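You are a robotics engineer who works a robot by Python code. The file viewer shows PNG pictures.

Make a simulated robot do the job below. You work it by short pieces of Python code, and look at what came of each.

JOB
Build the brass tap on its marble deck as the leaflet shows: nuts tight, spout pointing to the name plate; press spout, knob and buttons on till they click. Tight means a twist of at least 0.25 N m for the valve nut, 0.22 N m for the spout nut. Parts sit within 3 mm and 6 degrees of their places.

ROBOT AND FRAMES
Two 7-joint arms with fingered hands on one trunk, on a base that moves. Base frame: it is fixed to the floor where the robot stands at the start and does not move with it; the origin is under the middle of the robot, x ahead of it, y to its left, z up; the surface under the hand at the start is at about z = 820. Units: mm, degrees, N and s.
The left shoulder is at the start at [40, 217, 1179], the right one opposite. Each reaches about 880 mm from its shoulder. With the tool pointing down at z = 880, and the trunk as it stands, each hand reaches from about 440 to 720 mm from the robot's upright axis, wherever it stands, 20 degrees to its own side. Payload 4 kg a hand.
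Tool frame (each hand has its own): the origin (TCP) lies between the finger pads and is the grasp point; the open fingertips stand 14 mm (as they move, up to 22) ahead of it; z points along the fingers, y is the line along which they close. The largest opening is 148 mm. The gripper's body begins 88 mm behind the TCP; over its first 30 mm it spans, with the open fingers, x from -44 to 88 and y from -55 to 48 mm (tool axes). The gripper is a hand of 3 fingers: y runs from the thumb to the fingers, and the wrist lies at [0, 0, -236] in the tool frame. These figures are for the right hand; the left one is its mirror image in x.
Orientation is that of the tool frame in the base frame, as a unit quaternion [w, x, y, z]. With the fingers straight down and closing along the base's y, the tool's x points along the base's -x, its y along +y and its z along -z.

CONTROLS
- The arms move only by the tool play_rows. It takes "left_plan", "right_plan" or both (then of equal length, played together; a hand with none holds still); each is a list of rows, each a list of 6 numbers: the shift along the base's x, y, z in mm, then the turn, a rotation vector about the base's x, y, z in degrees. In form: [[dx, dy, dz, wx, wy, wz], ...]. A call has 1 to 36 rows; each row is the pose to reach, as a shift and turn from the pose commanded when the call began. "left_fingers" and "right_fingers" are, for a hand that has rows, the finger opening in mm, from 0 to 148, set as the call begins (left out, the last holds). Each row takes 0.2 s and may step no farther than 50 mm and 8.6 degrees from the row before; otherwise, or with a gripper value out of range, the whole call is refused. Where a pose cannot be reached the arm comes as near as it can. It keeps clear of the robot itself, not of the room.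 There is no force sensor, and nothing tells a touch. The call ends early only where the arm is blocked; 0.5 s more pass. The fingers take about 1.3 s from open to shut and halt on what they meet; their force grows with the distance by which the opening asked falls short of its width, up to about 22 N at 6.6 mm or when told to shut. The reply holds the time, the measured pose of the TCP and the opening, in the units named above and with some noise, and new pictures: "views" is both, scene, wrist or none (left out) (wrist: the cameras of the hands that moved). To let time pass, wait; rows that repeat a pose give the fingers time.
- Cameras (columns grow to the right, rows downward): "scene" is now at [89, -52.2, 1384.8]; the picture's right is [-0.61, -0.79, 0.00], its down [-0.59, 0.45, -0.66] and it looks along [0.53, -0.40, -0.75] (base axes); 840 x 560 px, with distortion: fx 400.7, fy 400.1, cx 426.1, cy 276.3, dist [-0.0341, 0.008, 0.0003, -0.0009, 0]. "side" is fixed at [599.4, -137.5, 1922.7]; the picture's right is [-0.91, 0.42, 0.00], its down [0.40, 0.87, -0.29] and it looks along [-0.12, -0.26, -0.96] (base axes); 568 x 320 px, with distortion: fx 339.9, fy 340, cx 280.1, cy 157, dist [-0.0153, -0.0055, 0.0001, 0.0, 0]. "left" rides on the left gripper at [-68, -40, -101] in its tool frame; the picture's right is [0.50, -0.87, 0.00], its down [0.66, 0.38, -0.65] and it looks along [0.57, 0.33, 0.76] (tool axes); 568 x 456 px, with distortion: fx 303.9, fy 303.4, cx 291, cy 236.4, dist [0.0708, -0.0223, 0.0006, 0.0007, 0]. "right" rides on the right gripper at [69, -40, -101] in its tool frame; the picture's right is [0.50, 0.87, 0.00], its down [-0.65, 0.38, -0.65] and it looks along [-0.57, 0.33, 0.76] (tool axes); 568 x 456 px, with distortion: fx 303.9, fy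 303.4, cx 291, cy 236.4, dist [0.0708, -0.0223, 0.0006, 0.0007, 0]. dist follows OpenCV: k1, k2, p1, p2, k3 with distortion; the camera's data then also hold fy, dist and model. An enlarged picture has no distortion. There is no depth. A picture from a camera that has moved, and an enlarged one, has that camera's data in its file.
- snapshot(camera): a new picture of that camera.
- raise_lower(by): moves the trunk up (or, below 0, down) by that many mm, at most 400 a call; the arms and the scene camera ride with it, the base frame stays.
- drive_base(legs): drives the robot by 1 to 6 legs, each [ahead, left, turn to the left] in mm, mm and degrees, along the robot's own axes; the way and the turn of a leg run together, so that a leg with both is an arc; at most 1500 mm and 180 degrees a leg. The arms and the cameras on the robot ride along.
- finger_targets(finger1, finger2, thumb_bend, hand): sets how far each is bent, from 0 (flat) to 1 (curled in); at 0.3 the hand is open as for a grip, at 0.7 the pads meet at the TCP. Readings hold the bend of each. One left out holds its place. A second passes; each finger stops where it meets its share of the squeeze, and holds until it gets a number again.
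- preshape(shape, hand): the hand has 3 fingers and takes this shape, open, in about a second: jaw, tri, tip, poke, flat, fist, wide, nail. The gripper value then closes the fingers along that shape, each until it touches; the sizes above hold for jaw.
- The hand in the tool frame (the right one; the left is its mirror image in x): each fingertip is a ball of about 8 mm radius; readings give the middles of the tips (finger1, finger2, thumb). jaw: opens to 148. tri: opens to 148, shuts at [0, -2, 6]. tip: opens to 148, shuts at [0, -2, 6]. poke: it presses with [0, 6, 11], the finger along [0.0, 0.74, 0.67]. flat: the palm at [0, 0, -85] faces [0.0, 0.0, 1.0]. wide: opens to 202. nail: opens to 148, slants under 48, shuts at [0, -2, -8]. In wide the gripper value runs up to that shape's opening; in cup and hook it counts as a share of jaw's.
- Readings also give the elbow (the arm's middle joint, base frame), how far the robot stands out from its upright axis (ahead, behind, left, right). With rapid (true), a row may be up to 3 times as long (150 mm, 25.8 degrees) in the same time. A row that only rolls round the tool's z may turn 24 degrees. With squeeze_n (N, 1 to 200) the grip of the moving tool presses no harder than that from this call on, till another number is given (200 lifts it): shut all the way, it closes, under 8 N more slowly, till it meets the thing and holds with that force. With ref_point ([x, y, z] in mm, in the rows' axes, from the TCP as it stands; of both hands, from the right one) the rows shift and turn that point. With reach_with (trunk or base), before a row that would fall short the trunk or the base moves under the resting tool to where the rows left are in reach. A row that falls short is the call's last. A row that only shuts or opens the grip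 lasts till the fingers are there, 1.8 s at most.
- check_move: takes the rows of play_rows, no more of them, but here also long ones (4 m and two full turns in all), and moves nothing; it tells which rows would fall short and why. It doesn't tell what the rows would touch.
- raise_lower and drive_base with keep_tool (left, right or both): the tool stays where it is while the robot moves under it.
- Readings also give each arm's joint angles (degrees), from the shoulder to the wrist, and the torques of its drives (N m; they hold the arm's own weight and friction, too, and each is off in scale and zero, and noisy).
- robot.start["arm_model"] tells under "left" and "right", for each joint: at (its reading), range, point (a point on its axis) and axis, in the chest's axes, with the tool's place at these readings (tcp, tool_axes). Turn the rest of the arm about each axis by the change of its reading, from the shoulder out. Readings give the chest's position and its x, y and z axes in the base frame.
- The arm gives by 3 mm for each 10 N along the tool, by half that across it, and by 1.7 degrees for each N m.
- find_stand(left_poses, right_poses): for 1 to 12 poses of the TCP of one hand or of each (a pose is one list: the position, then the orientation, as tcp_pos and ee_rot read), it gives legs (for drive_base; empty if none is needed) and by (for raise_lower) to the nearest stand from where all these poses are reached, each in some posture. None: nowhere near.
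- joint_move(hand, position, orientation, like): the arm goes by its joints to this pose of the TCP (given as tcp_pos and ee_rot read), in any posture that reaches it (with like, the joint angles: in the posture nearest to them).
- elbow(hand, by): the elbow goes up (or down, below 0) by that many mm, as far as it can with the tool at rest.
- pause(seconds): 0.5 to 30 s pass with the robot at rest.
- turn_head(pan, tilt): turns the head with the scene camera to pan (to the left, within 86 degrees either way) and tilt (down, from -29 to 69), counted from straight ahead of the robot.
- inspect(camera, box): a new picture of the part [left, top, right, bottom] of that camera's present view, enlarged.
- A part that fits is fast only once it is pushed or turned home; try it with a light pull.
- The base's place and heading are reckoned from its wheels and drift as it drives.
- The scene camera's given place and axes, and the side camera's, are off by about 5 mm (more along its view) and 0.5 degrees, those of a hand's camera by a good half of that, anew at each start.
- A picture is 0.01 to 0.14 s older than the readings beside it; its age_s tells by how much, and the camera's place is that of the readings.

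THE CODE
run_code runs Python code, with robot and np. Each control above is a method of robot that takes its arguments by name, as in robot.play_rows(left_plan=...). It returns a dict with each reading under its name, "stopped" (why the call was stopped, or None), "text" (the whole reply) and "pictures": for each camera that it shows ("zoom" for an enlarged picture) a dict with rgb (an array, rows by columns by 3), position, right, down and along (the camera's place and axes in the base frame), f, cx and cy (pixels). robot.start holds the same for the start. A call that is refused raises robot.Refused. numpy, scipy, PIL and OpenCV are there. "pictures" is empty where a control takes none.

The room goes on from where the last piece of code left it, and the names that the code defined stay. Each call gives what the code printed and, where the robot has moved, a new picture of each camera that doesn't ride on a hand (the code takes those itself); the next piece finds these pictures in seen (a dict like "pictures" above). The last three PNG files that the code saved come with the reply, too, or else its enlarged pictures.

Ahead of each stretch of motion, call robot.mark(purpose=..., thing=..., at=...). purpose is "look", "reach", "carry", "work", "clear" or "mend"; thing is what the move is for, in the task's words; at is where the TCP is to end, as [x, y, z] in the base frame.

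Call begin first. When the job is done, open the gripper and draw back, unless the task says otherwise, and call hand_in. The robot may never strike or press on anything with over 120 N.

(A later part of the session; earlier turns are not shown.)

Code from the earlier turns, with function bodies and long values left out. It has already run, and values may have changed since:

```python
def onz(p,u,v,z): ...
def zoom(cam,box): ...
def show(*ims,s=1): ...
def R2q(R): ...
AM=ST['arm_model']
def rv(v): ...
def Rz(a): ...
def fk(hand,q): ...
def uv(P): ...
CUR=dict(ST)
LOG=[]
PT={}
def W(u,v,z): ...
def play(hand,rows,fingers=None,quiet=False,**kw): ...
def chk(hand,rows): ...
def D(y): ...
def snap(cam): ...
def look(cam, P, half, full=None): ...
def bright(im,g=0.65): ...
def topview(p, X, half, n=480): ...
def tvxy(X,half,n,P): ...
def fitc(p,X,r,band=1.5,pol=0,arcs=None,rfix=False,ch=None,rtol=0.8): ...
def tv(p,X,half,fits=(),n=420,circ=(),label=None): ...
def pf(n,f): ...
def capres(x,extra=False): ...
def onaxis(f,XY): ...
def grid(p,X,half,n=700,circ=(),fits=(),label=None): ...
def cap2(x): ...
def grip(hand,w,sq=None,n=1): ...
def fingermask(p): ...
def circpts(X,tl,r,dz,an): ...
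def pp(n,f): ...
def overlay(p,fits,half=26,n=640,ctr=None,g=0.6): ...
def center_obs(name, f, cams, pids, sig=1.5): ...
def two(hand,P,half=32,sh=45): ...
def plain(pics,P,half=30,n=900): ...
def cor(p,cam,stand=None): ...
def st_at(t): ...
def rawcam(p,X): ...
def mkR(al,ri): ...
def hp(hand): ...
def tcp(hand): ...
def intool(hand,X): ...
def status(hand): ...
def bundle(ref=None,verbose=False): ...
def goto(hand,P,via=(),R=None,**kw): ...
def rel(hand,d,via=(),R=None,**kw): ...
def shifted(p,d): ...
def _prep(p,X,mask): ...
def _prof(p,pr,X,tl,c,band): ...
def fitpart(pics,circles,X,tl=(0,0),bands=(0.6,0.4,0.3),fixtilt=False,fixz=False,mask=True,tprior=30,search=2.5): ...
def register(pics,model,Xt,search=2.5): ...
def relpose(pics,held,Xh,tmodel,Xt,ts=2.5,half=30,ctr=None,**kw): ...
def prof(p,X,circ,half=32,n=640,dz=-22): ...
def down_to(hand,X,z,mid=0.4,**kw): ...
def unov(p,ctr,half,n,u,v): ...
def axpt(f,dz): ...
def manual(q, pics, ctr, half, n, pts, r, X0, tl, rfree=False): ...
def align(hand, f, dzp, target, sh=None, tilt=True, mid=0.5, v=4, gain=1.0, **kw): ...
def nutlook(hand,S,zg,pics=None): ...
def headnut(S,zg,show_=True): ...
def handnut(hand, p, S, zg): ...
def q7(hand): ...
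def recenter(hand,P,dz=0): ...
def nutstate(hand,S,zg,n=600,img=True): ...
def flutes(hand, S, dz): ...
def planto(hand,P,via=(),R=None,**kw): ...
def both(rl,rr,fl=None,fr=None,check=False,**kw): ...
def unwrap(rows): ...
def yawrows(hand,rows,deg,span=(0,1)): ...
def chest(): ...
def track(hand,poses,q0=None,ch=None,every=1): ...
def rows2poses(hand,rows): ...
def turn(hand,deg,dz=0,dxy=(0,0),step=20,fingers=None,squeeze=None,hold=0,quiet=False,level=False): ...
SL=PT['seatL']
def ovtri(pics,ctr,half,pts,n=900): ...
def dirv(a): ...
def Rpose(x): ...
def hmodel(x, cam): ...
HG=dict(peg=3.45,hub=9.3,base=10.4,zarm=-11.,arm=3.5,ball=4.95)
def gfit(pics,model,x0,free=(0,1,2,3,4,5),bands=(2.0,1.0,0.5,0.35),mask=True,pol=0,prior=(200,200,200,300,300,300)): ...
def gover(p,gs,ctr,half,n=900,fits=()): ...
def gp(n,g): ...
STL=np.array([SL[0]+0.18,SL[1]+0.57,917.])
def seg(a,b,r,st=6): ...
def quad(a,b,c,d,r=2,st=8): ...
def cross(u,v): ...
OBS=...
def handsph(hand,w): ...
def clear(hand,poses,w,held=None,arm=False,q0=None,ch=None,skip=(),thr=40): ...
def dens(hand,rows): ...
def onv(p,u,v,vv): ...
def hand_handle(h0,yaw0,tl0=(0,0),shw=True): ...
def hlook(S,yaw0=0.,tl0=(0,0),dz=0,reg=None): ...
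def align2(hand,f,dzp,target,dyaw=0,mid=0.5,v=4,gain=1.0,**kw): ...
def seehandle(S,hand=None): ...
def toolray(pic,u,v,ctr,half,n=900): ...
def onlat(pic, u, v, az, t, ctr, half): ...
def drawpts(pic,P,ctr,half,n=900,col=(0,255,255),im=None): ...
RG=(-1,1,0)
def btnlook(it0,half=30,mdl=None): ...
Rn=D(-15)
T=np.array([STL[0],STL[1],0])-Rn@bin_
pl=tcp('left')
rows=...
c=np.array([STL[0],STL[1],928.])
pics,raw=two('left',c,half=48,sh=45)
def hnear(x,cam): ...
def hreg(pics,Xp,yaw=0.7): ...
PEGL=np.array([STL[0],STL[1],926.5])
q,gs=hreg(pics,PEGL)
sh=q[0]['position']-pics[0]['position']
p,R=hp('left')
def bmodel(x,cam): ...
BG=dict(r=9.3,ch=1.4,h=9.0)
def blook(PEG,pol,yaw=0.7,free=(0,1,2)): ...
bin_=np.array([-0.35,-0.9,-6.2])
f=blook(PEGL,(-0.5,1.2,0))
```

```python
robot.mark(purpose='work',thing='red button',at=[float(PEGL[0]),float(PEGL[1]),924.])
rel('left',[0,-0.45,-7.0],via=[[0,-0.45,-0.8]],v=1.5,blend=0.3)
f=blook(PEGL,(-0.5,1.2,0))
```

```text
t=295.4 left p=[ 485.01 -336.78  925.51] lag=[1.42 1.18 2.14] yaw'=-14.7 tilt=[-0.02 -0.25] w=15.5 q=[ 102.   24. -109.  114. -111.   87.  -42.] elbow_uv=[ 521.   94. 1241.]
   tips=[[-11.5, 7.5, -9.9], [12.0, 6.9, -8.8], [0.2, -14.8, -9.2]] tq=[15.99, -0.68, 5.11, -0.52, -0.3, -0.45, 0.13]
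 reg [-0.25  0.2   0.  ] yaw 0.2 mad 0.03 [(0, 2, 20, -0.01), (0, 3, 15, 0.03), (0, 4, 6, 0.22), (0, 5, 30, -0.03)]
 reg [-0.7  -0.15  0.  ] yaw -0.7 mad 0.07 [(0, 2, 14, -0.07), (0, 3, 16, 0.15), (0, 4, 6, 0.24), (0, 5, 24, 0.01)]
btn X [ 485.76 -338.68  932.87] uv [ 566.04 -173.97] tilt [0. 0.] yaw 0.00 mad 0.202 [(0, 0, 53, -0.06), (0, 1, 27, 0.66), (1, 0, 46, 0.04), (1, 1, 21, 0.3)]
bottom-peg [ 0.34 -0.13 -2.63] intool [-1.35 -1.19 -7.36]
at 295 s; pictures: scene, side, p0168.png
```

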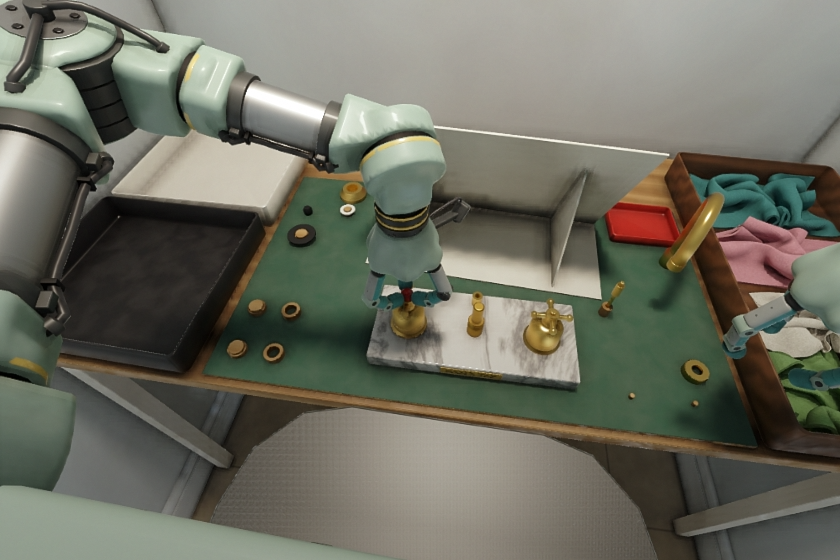

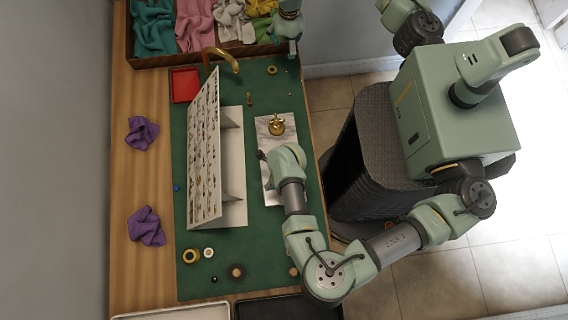

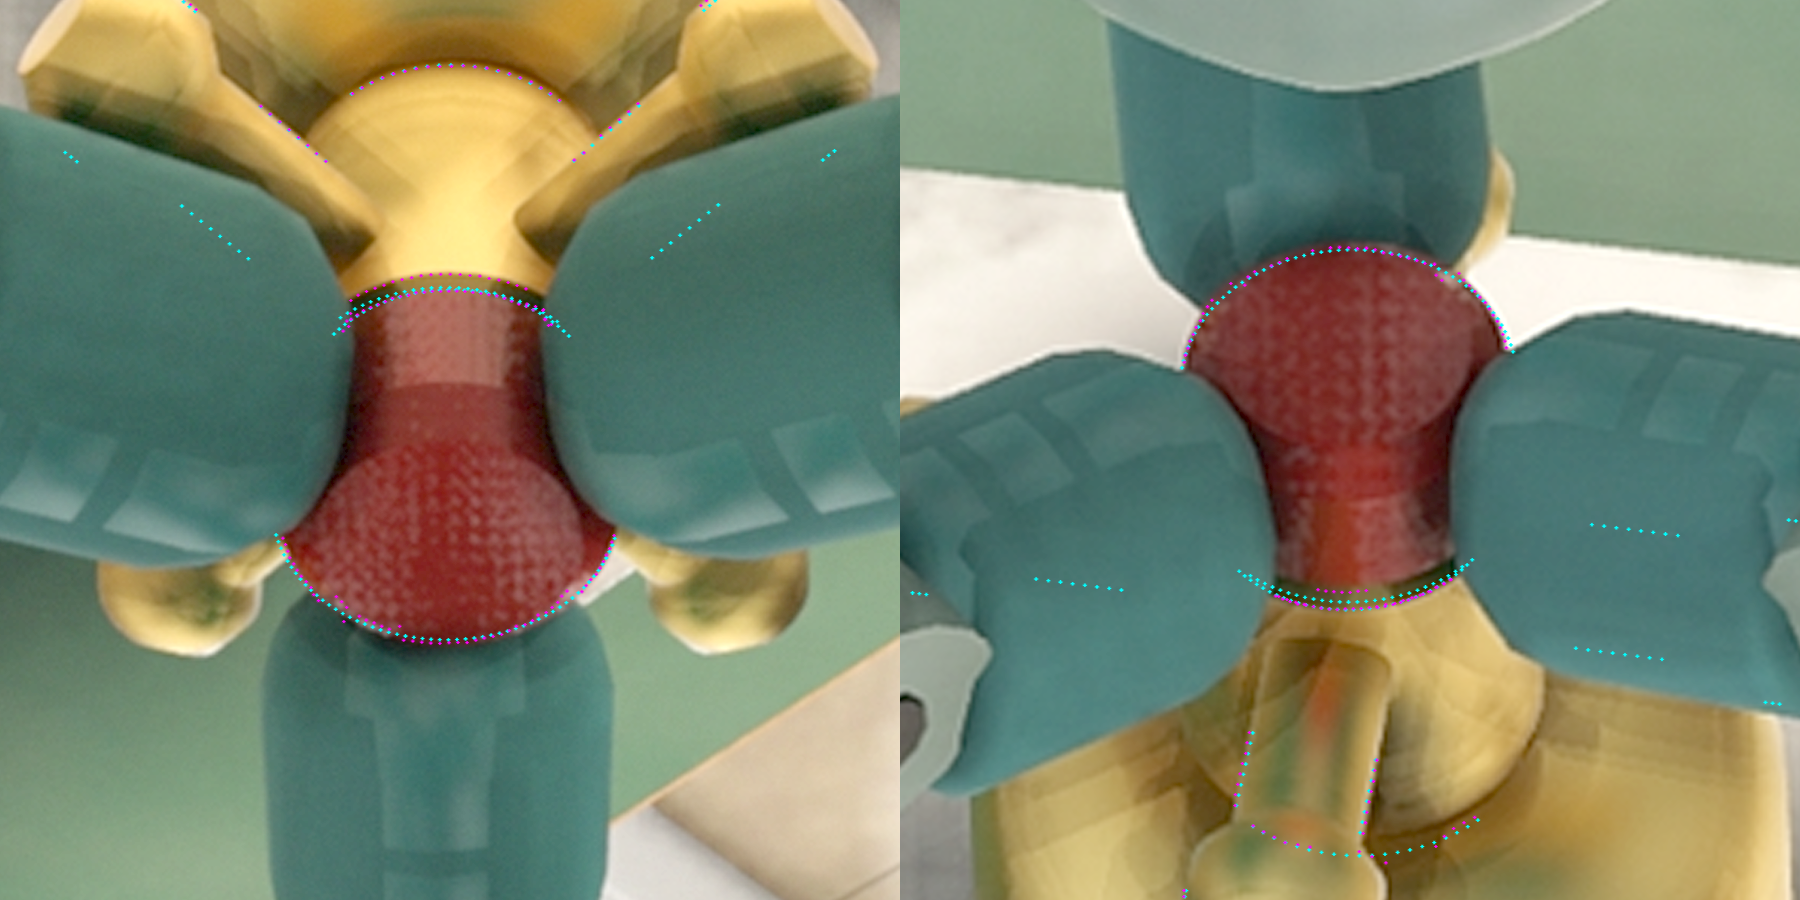

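```python
def force(hand,tq0,q=None):
    q=np.array(CUR[hand+'_joint angles']) if q is None else q;p,R,pts,axs=fk(hand,q);o,Rc=chest()
    J=np.array([np.cross(a,p-x) for a,x in zip(axs,pts)])/1000;dt=np.array(CUR[hand+'_joint torques'])-tq0
    w=1/np.array([.5,.6,.25,.35,.05,.08,.04]);F=np.linalg.lstsq(J*w[:,None],-dt*w,rcond=None)[0];return Rc@F
tq0=(np.array([17.59,0.14,6.1,0.06,-0.11,-0.32,0.01])+np.array([16.93,0.35,5.84,-0.17,-0.15,-0.35,0.12]))/2
print('F',force('left',tq0))
play('left',[[0,0,z,0,0,0] for z in (0,0,-0.8,-1.6,-2.4,-3.2)],fingers=0,squeeze_n=15)
print('F',force('left',tq0))
f=blook(PEGL,(-0.5,1.2,0))
```

```text
F [-0.62  0.62  3.72]
t=296.7 left p=[ 485.3  -336.95  924.96] lag=[1.72 0.98 4.94] yaw'=-14.7 tilt=[ 0.06 -0.33] w=15.1 q=[ 102.   24. -109.  114. -111.   87.  -42.] elbow_uv=[ 521.   93. 1238.]
   tips=[[-11.5, 7.5, -9.9], [12.0, 6.9, -8.8], [0.2, -14.8, -9.2]] tq=[14.04, -1.23, 3.87, -1.29, -0.53, -0.74, 0.02]
F [-1.39  1.99  9.48]
 reg [-0.04  0.02  0.  ] yaw -0.2 mad 0.05 [(0, 2, 20, -0.05), (0, 3, 15, 0.03), (0, 4, 6, 0.23), (0, 5, 27, 0.0)]
 reg [-0.46 -0.38  0.  ] yaw -1.2 mad 0.09 [(0, 2, 18, -0.17), (0, 3, 16, 0.13), (0, 4, 6, 0.21), (0, 5, 22, 0.0)]
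btn X [ 485.64 -338.56  932.46] uv [ 565.88 -173.89] tilt [0. 0.] yaw 0.00 mad 0.156 [(0, 0, 53, -0.03), (0, 1, 26, 0.62), (1, 0, 40, 0.12), (1, 1, 21, 0.05)]
bottom-peg [ 0.21 -0.01 -3.04] intool [-1.14 -1.21 -7.49]
at 297 s; pictures: scene, side, p0169.png
```

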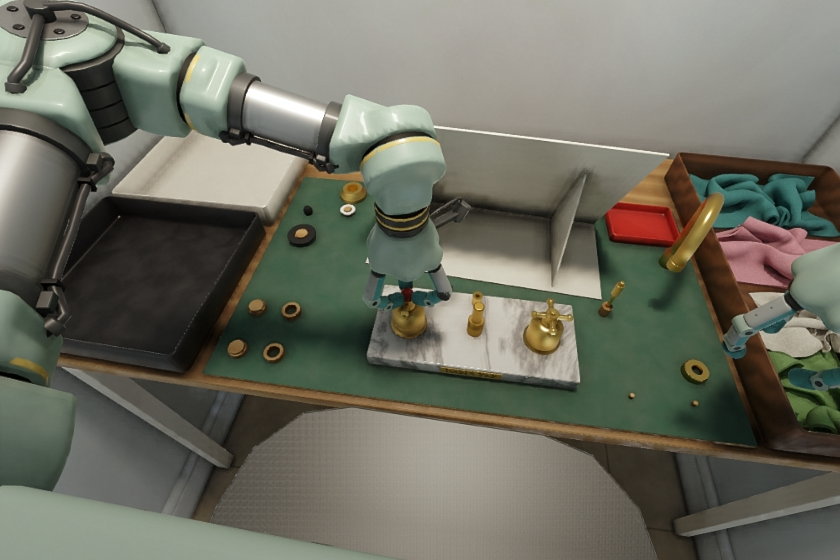

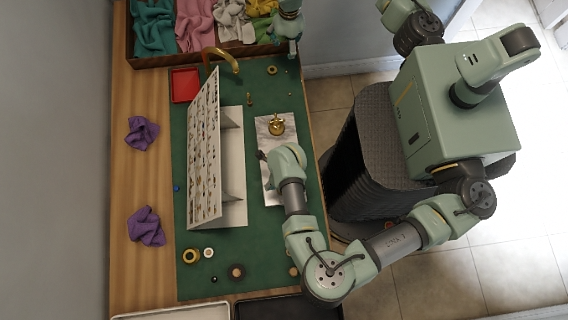

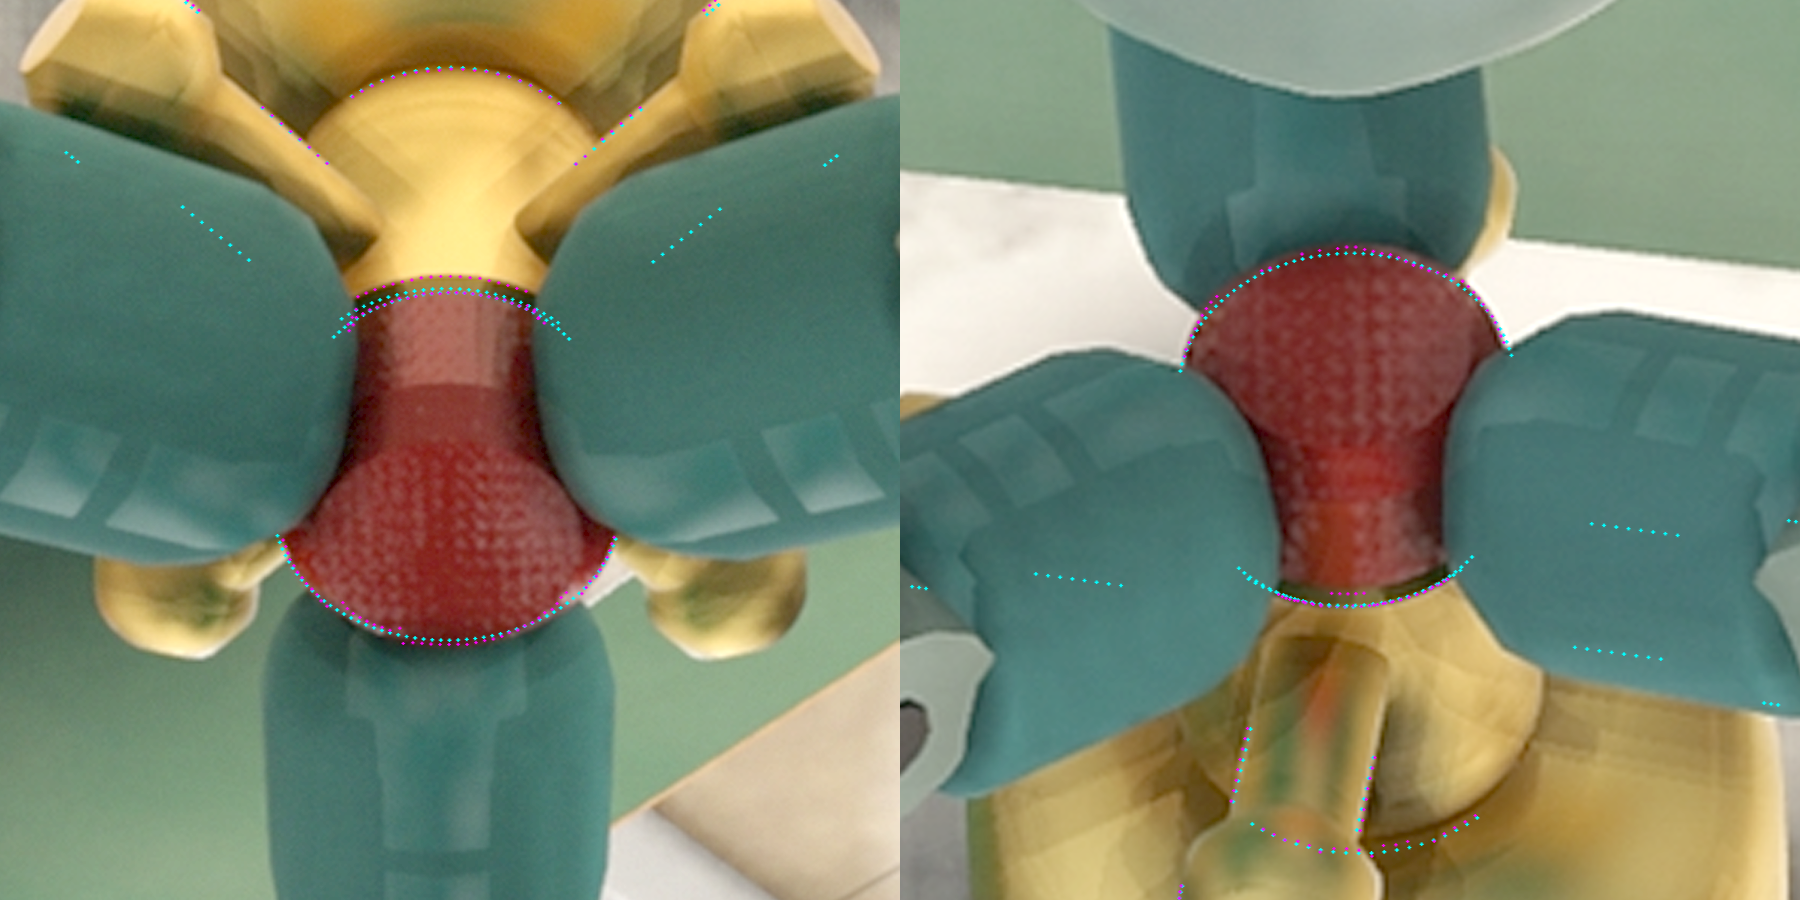

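```python
play('left',[[0,0,z,0,0,0] for z in (-1,-2,-3,-4)])
print('F',force('left',tq0))
pa,_=two('left',np.array([PEGL[0],PEGL[1],920.]),half=48,sh=45)
play('left',[[0,0,z,0,0,0] for z in (3,6,8,9.5,10.5,11.5)])
print('F',force('left',tq0))
pb,_=two('left',np.array([PEGL[0],PEGL[1],920.]),half=48,sh=45)
cc=np.array([PEGL[0],PEGL[1],918.])
plain(pa,cc,half=30);plain(pb,cc,half=30)
```

```text
t=297.7 left p=[ 485.31 -337.21  924.16] lag=[-0.28  0.28  8.14] yaw'=-14.7 tilt=[ 0.21 -0.41] w=16.1 q=[ 102.   24. -109.  114. -111.   86.  -42.] elbow_uv=[ 522.   92. 1242.]
   tips=[[-11.5, 7.5, -9.9], [11.8, 7.0, -9.7], [0.2, -14.8, -9.2]] tq=[10.8, -0.64, 1.65, -0.15, -0.41, -0.68, 0.06]
F [-0.93  1.81 17.29]
t=299.3 left p=[ 485.51 -337.07  928.53] lag=[-1.18  0.68  0.64] yaw'=-14.7 tilt=[-0.02 -0.07] w=13.8 q=[ 102.   24. -108.  114. -111.   87.  -42.] elbow_uv=[ 522.   90. 1242.]
   tips=[[-11.5, 7.5, -9.9], [11.8, 6.8, -9.0], [0.2, -14.8, -9.2]] tq=[18.26, -0.14, 6.67, -0.31, 0.02, -0.22, 0.03]
F [ 0.53 -0.44 -2.98]
at 299 s; pictures: scene, side, p0170.png, p0171.png
```

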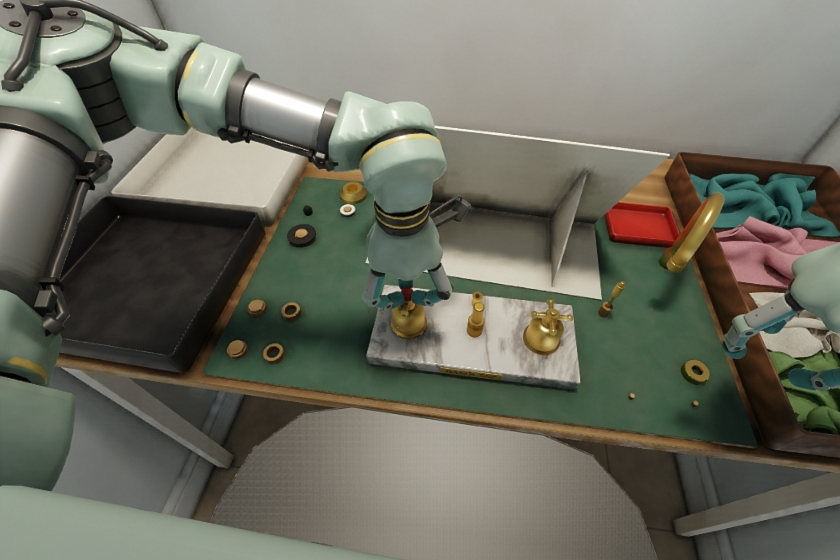

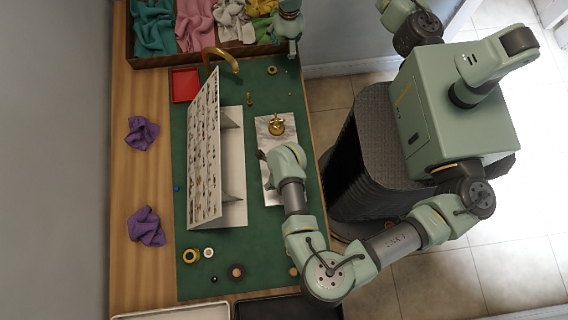

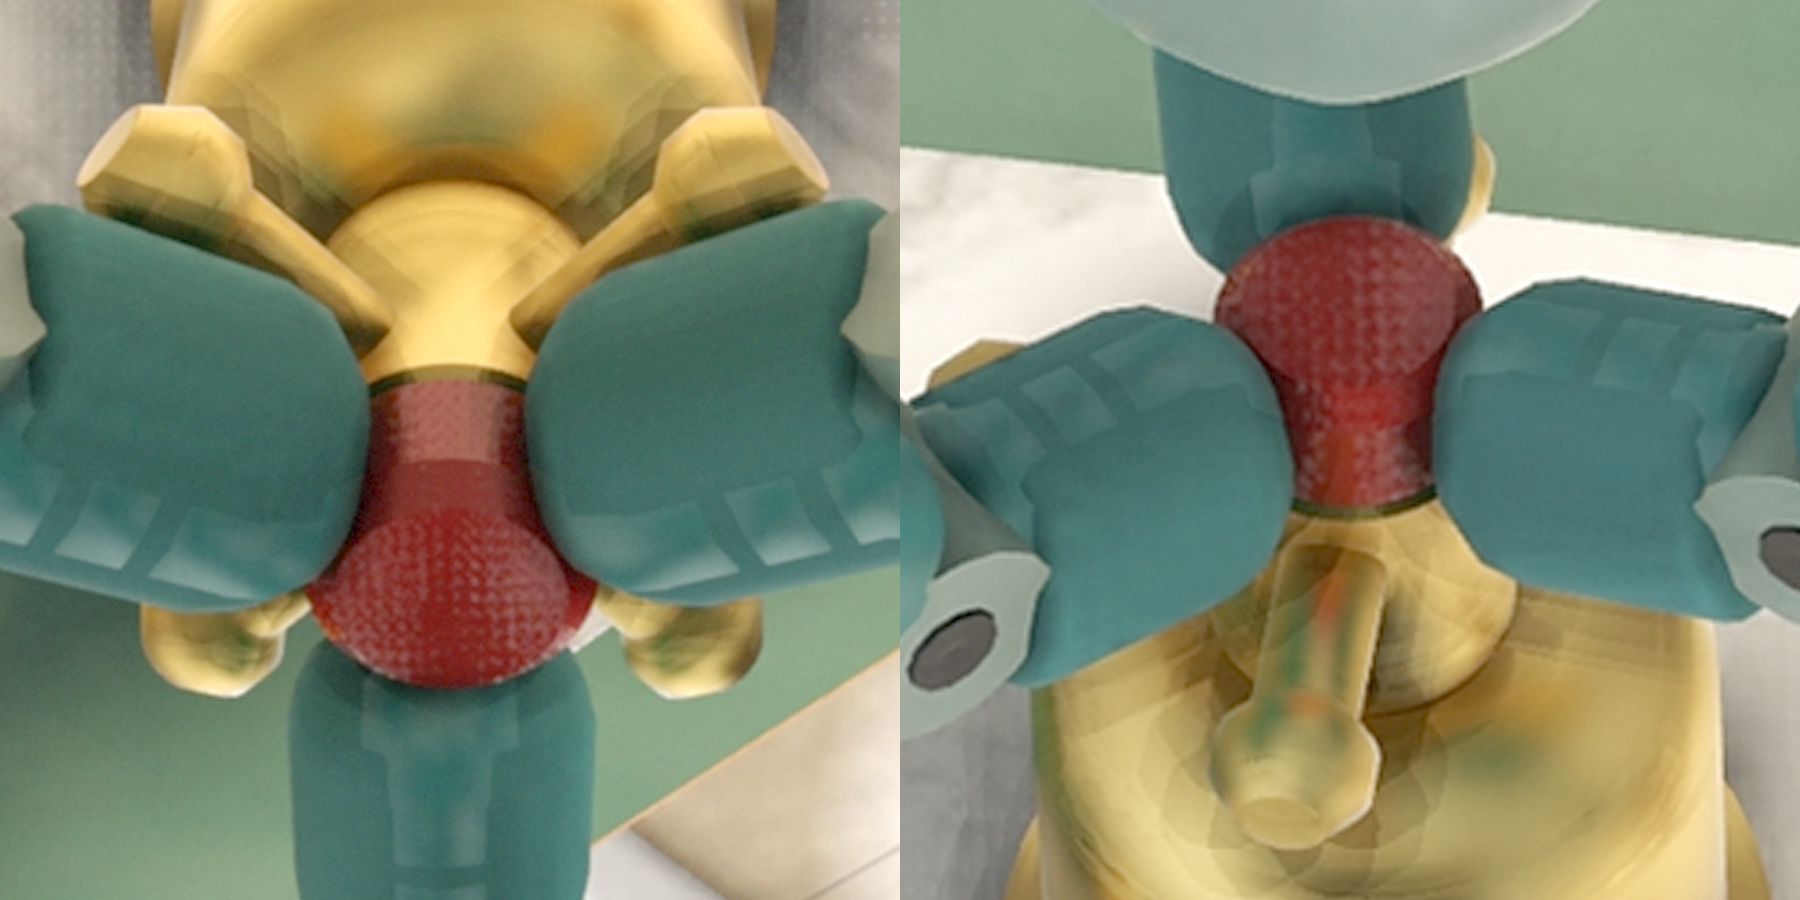

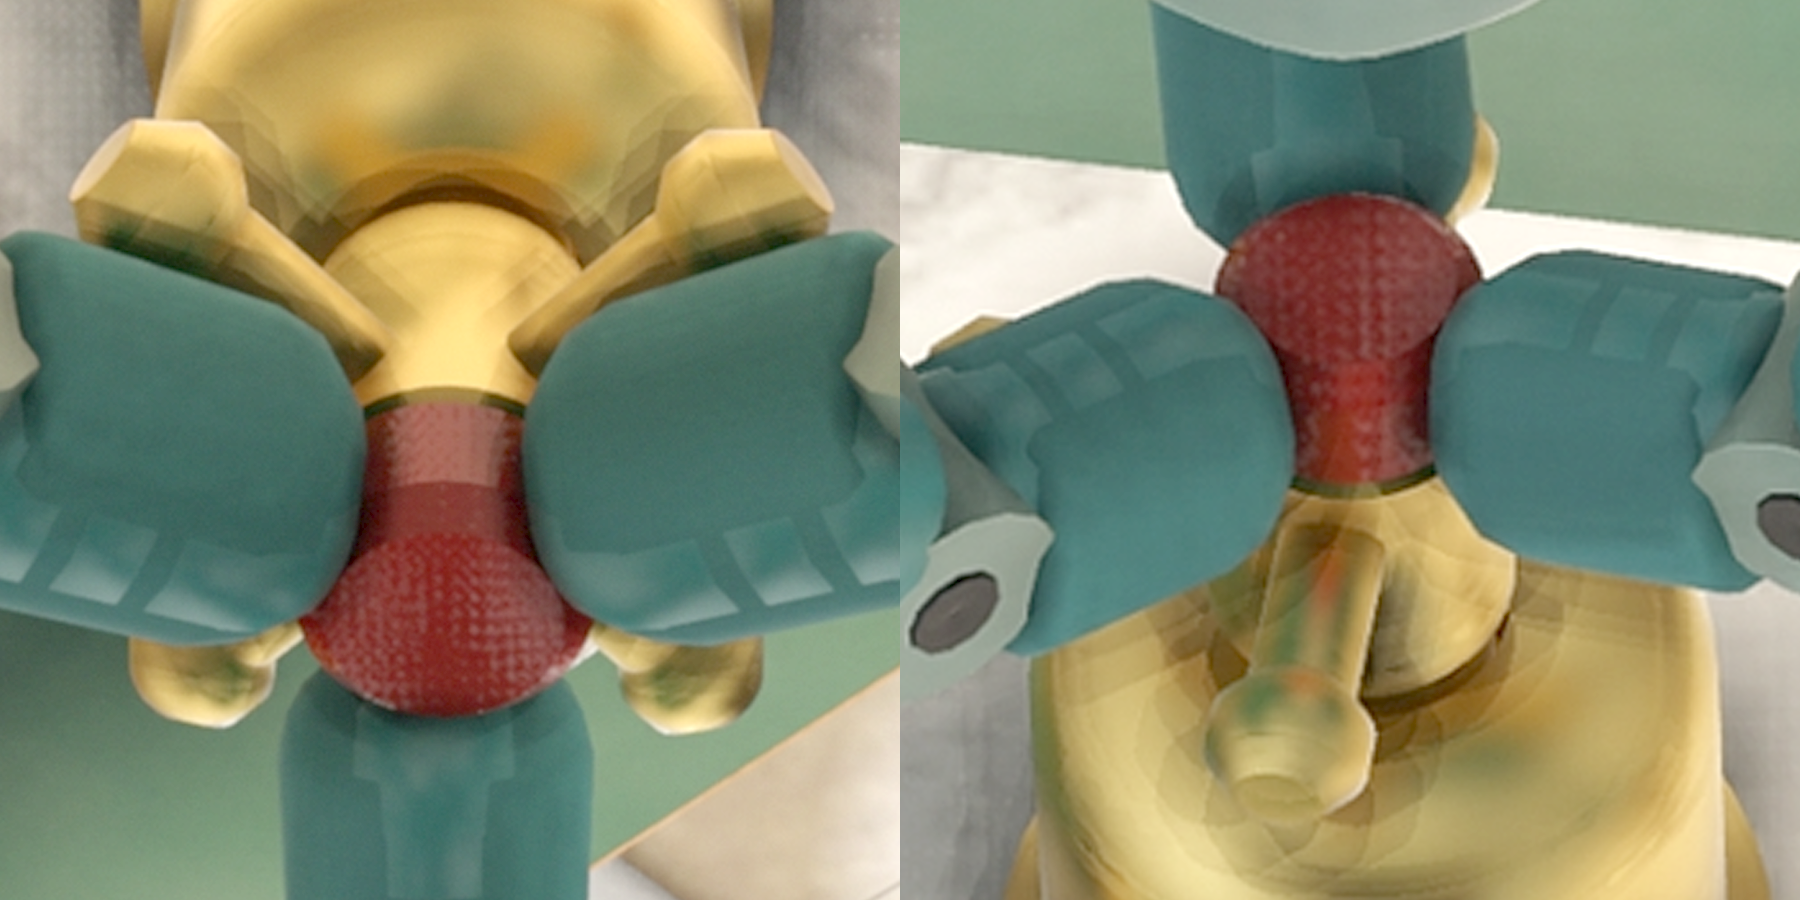

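```python
print(AM['left']['range'])
for q4 in (10,20,30,40,50,60,120,130,135,140,145,150):
    q=np.array(CUR['left_joint angles'],float);q[3]=q4;p_,R_,pts,axs=fk('left',q);print(q4,round(np.linalg.norm(pts[5]-pts[1])),end='; ')
p_,R_,pts,axs=fk('left',CUR['left_joint angles']);print();print(pts.round(),p_.round())
o,Rc=chest();print('chest',uv(o),'scene cam',uv(snap('scene')['position']),'robot',uv(np.r_[CUR['robot x, y, heading'][:2],0]))
PT['blue']=W(917.1,-221.2,835.)
def pose7(P,y): return list(map(float,P))+list(map(float,R2q(D(y))))
for y in (90,-30):
    print(y,robot.find_stand(left_poses=[pose7(W(917,-221,829),y),pose7(W(917,-221,900),y)])['text'])
```

```text
[[-66.0, 170.0], [-23.0, 147.0], [-147.0, 147.0], [2.0, 144.0], [-164.0, 164.0], [-164.0, 164.0], [-172.0, 172.0]]
10 646; 20 644; 30 637; 40 626; 50 609; 60 589; 120 381; 130 336; 135 312; 140 288; 145 264; 150 240; 
[[ 36. 149.   1.]
 [ 36. 219.   0.]
 [134. 264.  22.]
 [375. 344.  65.]
 [408. 259.  42.]
 [416.  78. -12.]
 [416.  78. -67.]] [ 417.   77. -247.]
chest [ 145.25 -245.66 1178.2 ] scene cam [ 241.81 -235.98 1378.9 ] robot [ 141.12 -241.94    0.  ]
90 legs: [[75.0, 0.0, 0.0], [0.0, 0.0, -60.0]]
by: -100.0
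-30 legs: [[75.0, 0.0, 0.0], [0.0, 0.0, -60.0]]
by: -100.0
at 299 s; pictures: scene, side
```

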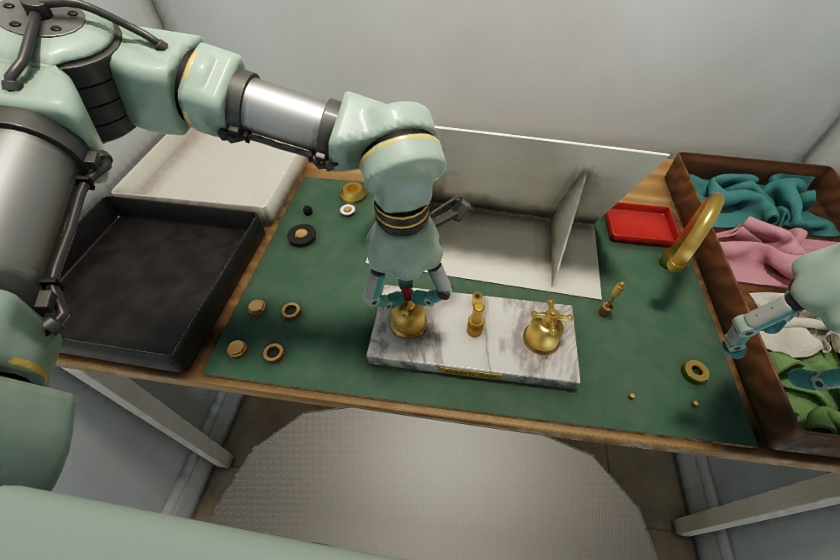

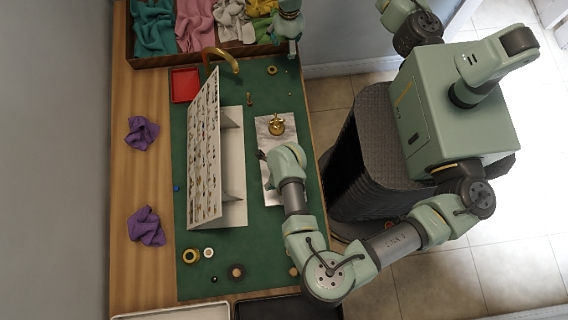

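```python
s=cor(snap('scene'),'scene');print('leg feet',uv(onz(s,228,462,0)),uv(onz(s,677,527,0)))
LF=OBS['leaflet']
def armclear(u0,v0,hd,dz,P,sw,side=1):
    S=np.array([u0,v0,0])+Rz(hd)@np.array([40.6,side*218,1178.+dz]);Wc=np.array(P,float)+[0,0,235];d=np.linalg.norm(Wc-S);a,b=367.,280.
    if d>=a+b: return d,None,None
    e=(Wc-S)/d;x=(a*a-b*b+d*d)/2/d;r=np.sqrt(a*a-x*x);l=np.cross([0,0,1],e)*side;l/=np.linalg.norm(l);up=np.cross(e,l)*side
    E=S+e*x+r*(np.cos(np.radians(sw))*l+np.sin(np.radians(sw))*up)
    F=seg(E,Wc,55,8);U=seg(S,E,65,10);A=np.r_[F,U]
    return round(d),round((np.linalg.norm(A[:,None,:3]-LF[None,:,:3],axis=2)-A[:,None,3]-2).min()),E.round().astype(int).tolist()
for st in [(200,-200,-35),(200,-200,-45),(200,-160,-45),(200,-230,-40)]:
    for dz in (0,60,120):
        print(st,dz,[armclear(*st,dz,(917,-221,828),sw) for sw in (10,30,60)])
for e in LOG[-40::8]:
    o=np.array(e['chest position']);Rc=np.array(e['chest axes']).T;pts=fk('left',e['left_joint angles'])[2]@Rc.T+o;S,E,Wc=pts[1],pts[3],pts[5];ee=(Wc-S)/np.linalg.norm(Wc-S);l=np.cross([0,0,1],ee);l/=np.linalg.norm(l);up=np.cross(ee,l);print(round(np.degrees(np.arctan2((E-S)@up,(E-S)@l))),round(np.linalg.norm(Wc-S)),end='; ')
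```

```text
leg feet [480.55 431.82   0.  ] [ 490.37 -979.21    0.  ]
(200, -200, -35) 0 [(597, -21, [722, -32, 1132]), (597, 7, [725, -48, 1172]), (597, 33, [720, -94, 1216])]
(200, -200, -35) 60 [(611, -9, [716, -49, 1155]), (611, 16, [721, -64, 1187]), (611, 37, [720, -104, 1224])]
(200, -200, -35) 120 [(631, 2, [702, -81, 1175]), (631, 17, [708, -91, 1197]), (631, 31, [709, -119, 1220])]
(200, -200, -45) 0 [(566, -3, [743, -15, 1137]), (566, 26, [748, -35, 1186]), (566, 55, [744, -93, 1242])]
(200, -200, -45) 60 [(581, 4, [738, -28, 1159]), (581, 36, [747, -48, 1203]), (581, 61, [749, -102, 1252])]
(200, -200, -45) 120 [(602, 15, [730, -49, 1181]), (602, 41, [741, -67, 1216]), (602, 62, [745, -113, 1256])]
(200, -160, -45) 0 [(577, 0, [747, -11, 1135]), (577, 24, [750, -30, 1182]), (577, 50, [742, -84, 1233])]
(200, -160, -45) 60 [(592, 5, [741, -25, 1158]), (592, 33, [748, -44, 1198]), (592, 56, [745, -93, 1243])]
(200, -160, -45) 120 [(613, 14, [730, -48, 1179]), (613, 36, [738, -64, 1210]), (613, 55, [739, -104, 1245])]
(200, -230, -40) 0 [(573, -14, [730, -26, 1136]), (573, 19, [736, -45, 1183]), (573, 48, [733, -100, 1237])]
(200, -230, -40) 60 [(588, -2, [726, -40, 1158]), (588, 29, [735, -58, 1200]), (588, 54, [738, -109, 1247])]
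(200, -230, -40) 120 [(609, 10, [718, -63, 1180]), (609, 34, [728, -79, 1213]), (609, 54, [734, -121, 1249])]
17 406; 19 424; 20 466; 14 519; 21 388;
at 299 s; pictures: none, as the robot has not moved
```

```python
play('left',[[0,0,z,0,0,0] for z in (-1.5,-3,-4.2)],quiet=True);print('F',force('left',tq0))
p=tcp('left');robot.mark(purpose='clear',thing='red button',at=[float(p[0]),float(p[1]),1000.])
play('left',[[0,0,z,0,0,0] for z in (0.5,1,3,10,25,45,62,72,76)],28)
g4=seehandle(SL,'left')
s=cor(snap('scene'),'scene');sd=cor(snap('side'),'side')
col=[];
for z in (820,):
    for a_,b_ in (((205,110),(205,-110)),((205,110),(175,143)),((205,-110),(175,-143))):
        for t in np.linspace(0,1,12): x=np.array(a_)*(1-t)+np.array(b_)*t;col.append(W(141.1+x[0],-242+x[1],z))
edge=[W(455,v,820) for v in range(-600,100,20)]
cc=W(380,-240,820);a2=cor(look('side',cc,330),'side');show(drawpts(a2,col+edge,cc,260,n=1100))
```

```text
F [-0.52  1.    3.6 ]
t=303.0 left p=[ 485.26 -336.78 1000.9 ] lag=[0.92 1.48 1.04] yaw'=-14.7 tilt=[-0.08 -0.12] w=28.0 q=[ 110.   25. -106.  114. -103.   92.  -47.] elbow_uv=[ 506.   97. 1293.]
   tips=[[-19.0, 11.0, -8.2], [18.6, 10.9, -8.6], [-0.6, -22.1, -7.6]] tq=[17.54, 0.0, 6.39, -1.38, 0.02, -0.2, 0.01]
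 reg 0 [-1.35 -0.82  0.  ] mad 0.08 [(0, 0, 30, -0.0)]
 reg 1 [ 0.46 -0.37  0.  ] mad 0.07 [(0, 0, 28, -0.01)]
handle X [ 485.89 -338.15  926.2 ] uv [ 566.   -173.42] tilt [0. 0.] yaw -0.74 mad 0.106 [(0, 0, 12, 0.08), (0, 1, 21, 0.14), (0, 2, 20, -0.04), (0, 3, 61, 0.09), (0, 4, 24, 0.08), (1, 0, 7, -0.29), (1, 1, 12, 0.12), (1, 2, 13, -0.06), (1, 3, 55, 0.07), (1, 4, 24, 0.15)]
at 303 s; pictures: scene, side, p0172.png, p0173.png
```

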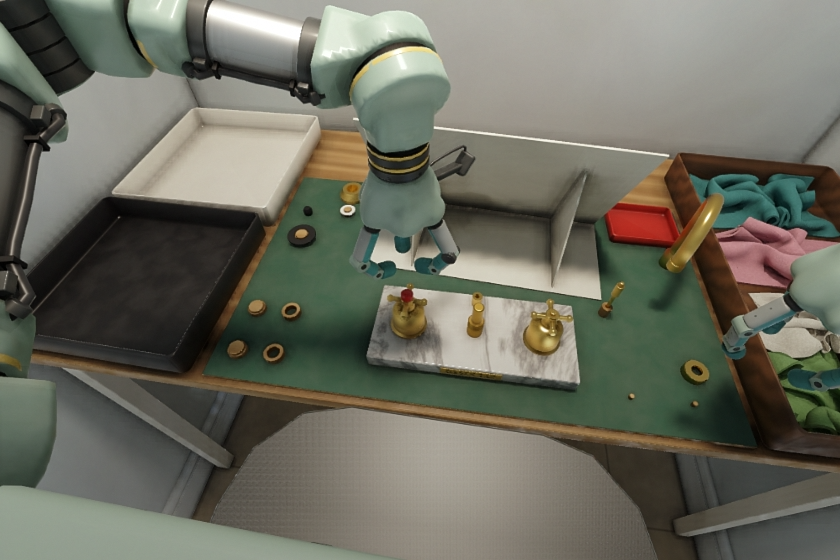

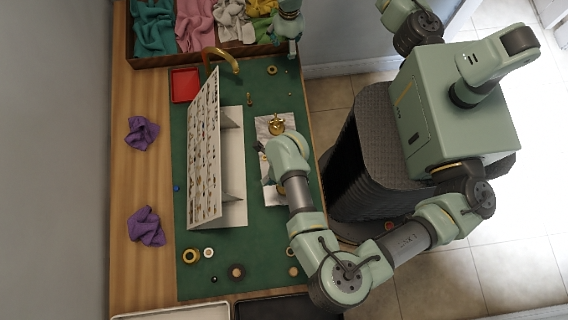

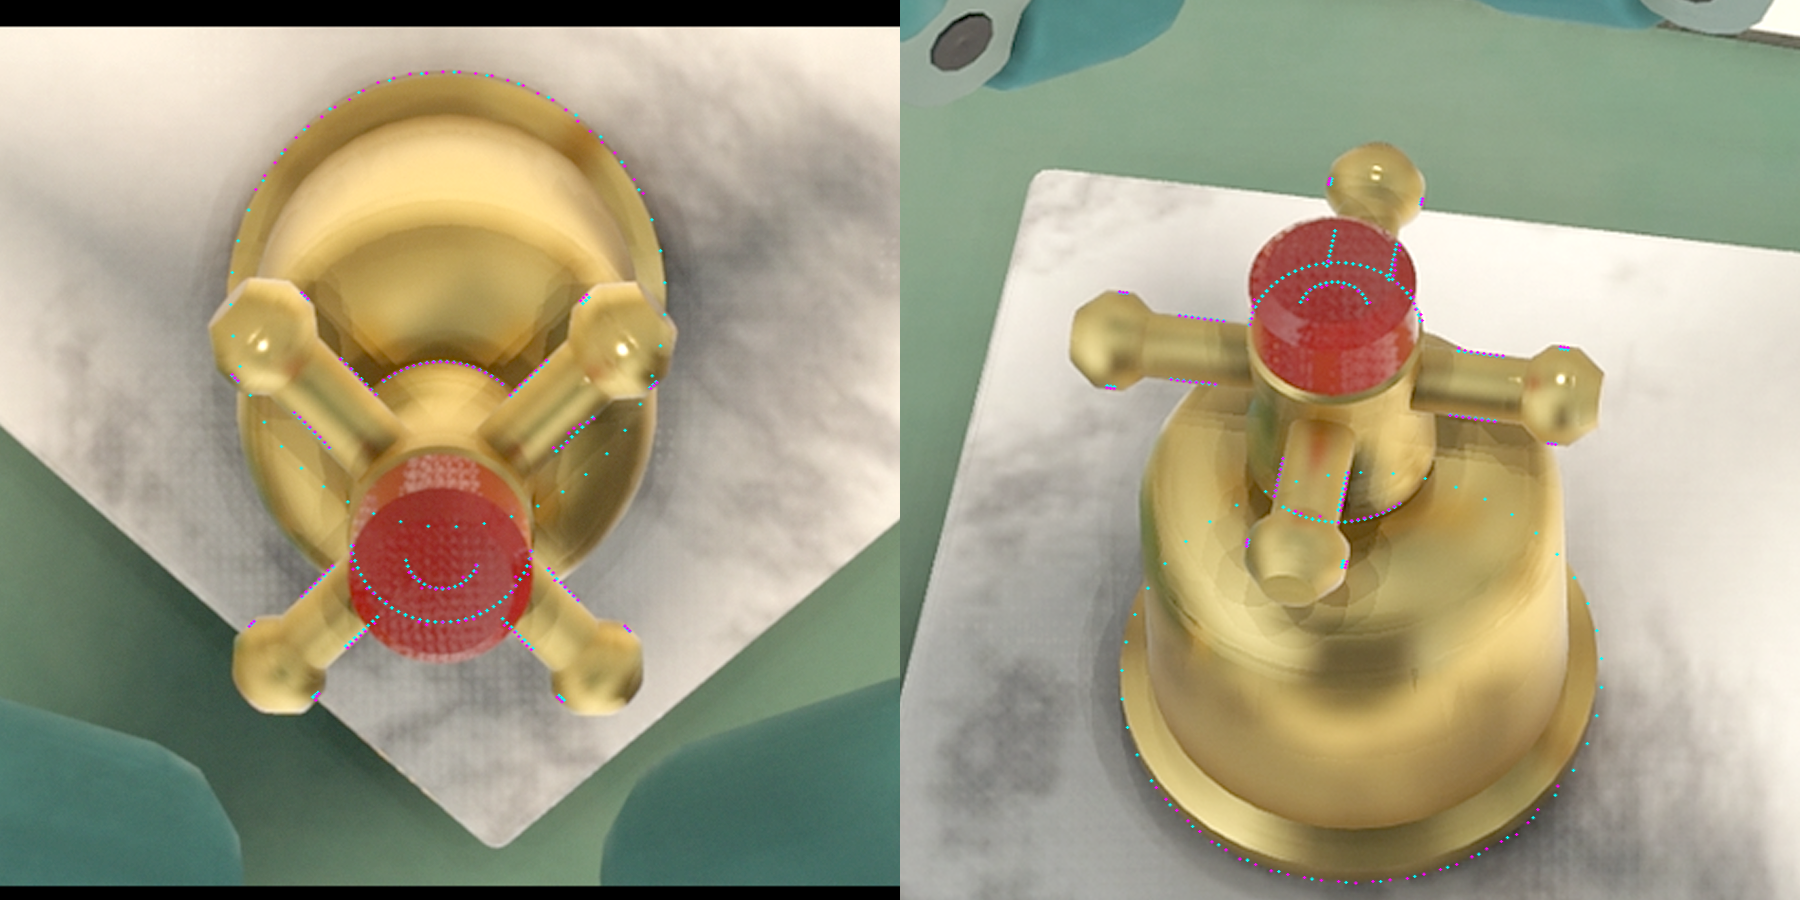

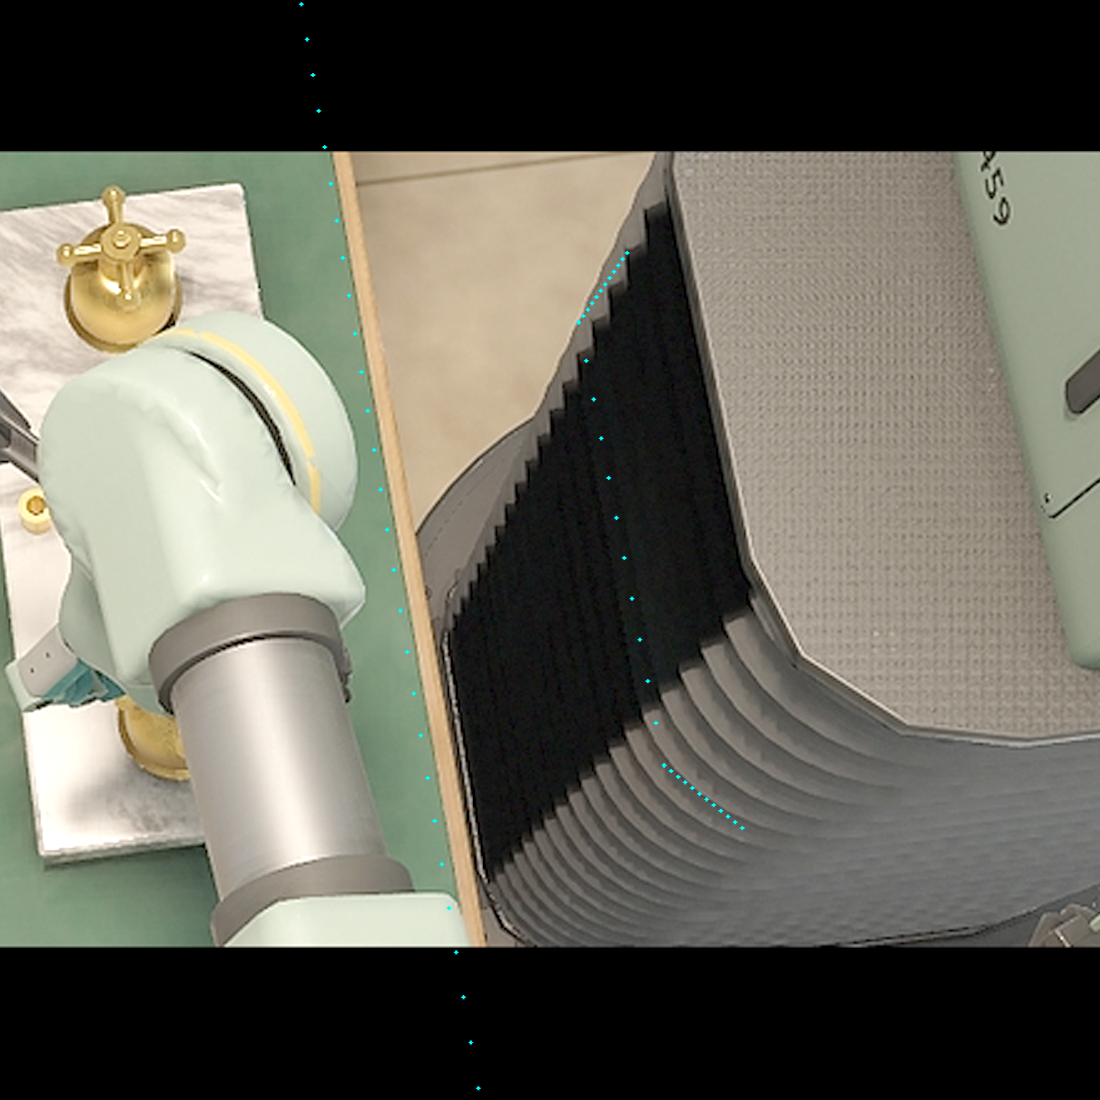

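```python
for z in (820,):
    print('table edge',[uv(onz(a2,*unov(a2,cc,260,1100,u,v),z)).round(1) for u,v in ((349,155),(418,550),(487,940))])
z_=cor(zoom('scene',[150,370,690,560]),'scene');print(z_['rgb'].shape);show(bright(z_['rgb']),s=2)
a3=cor(look('side',W(250,-240,950),330),'side');show(bright(a3['rgb']),s=2.5)
```

```text
table edge [array([ 443.5, -453.9,  820. ]), array([ 441.9, -247.9,  820. ]), array([440.1, -63.5, 820. ])]
(564, 840, 3)
at 303 s; pictures: p0174.png, p0175.png
```

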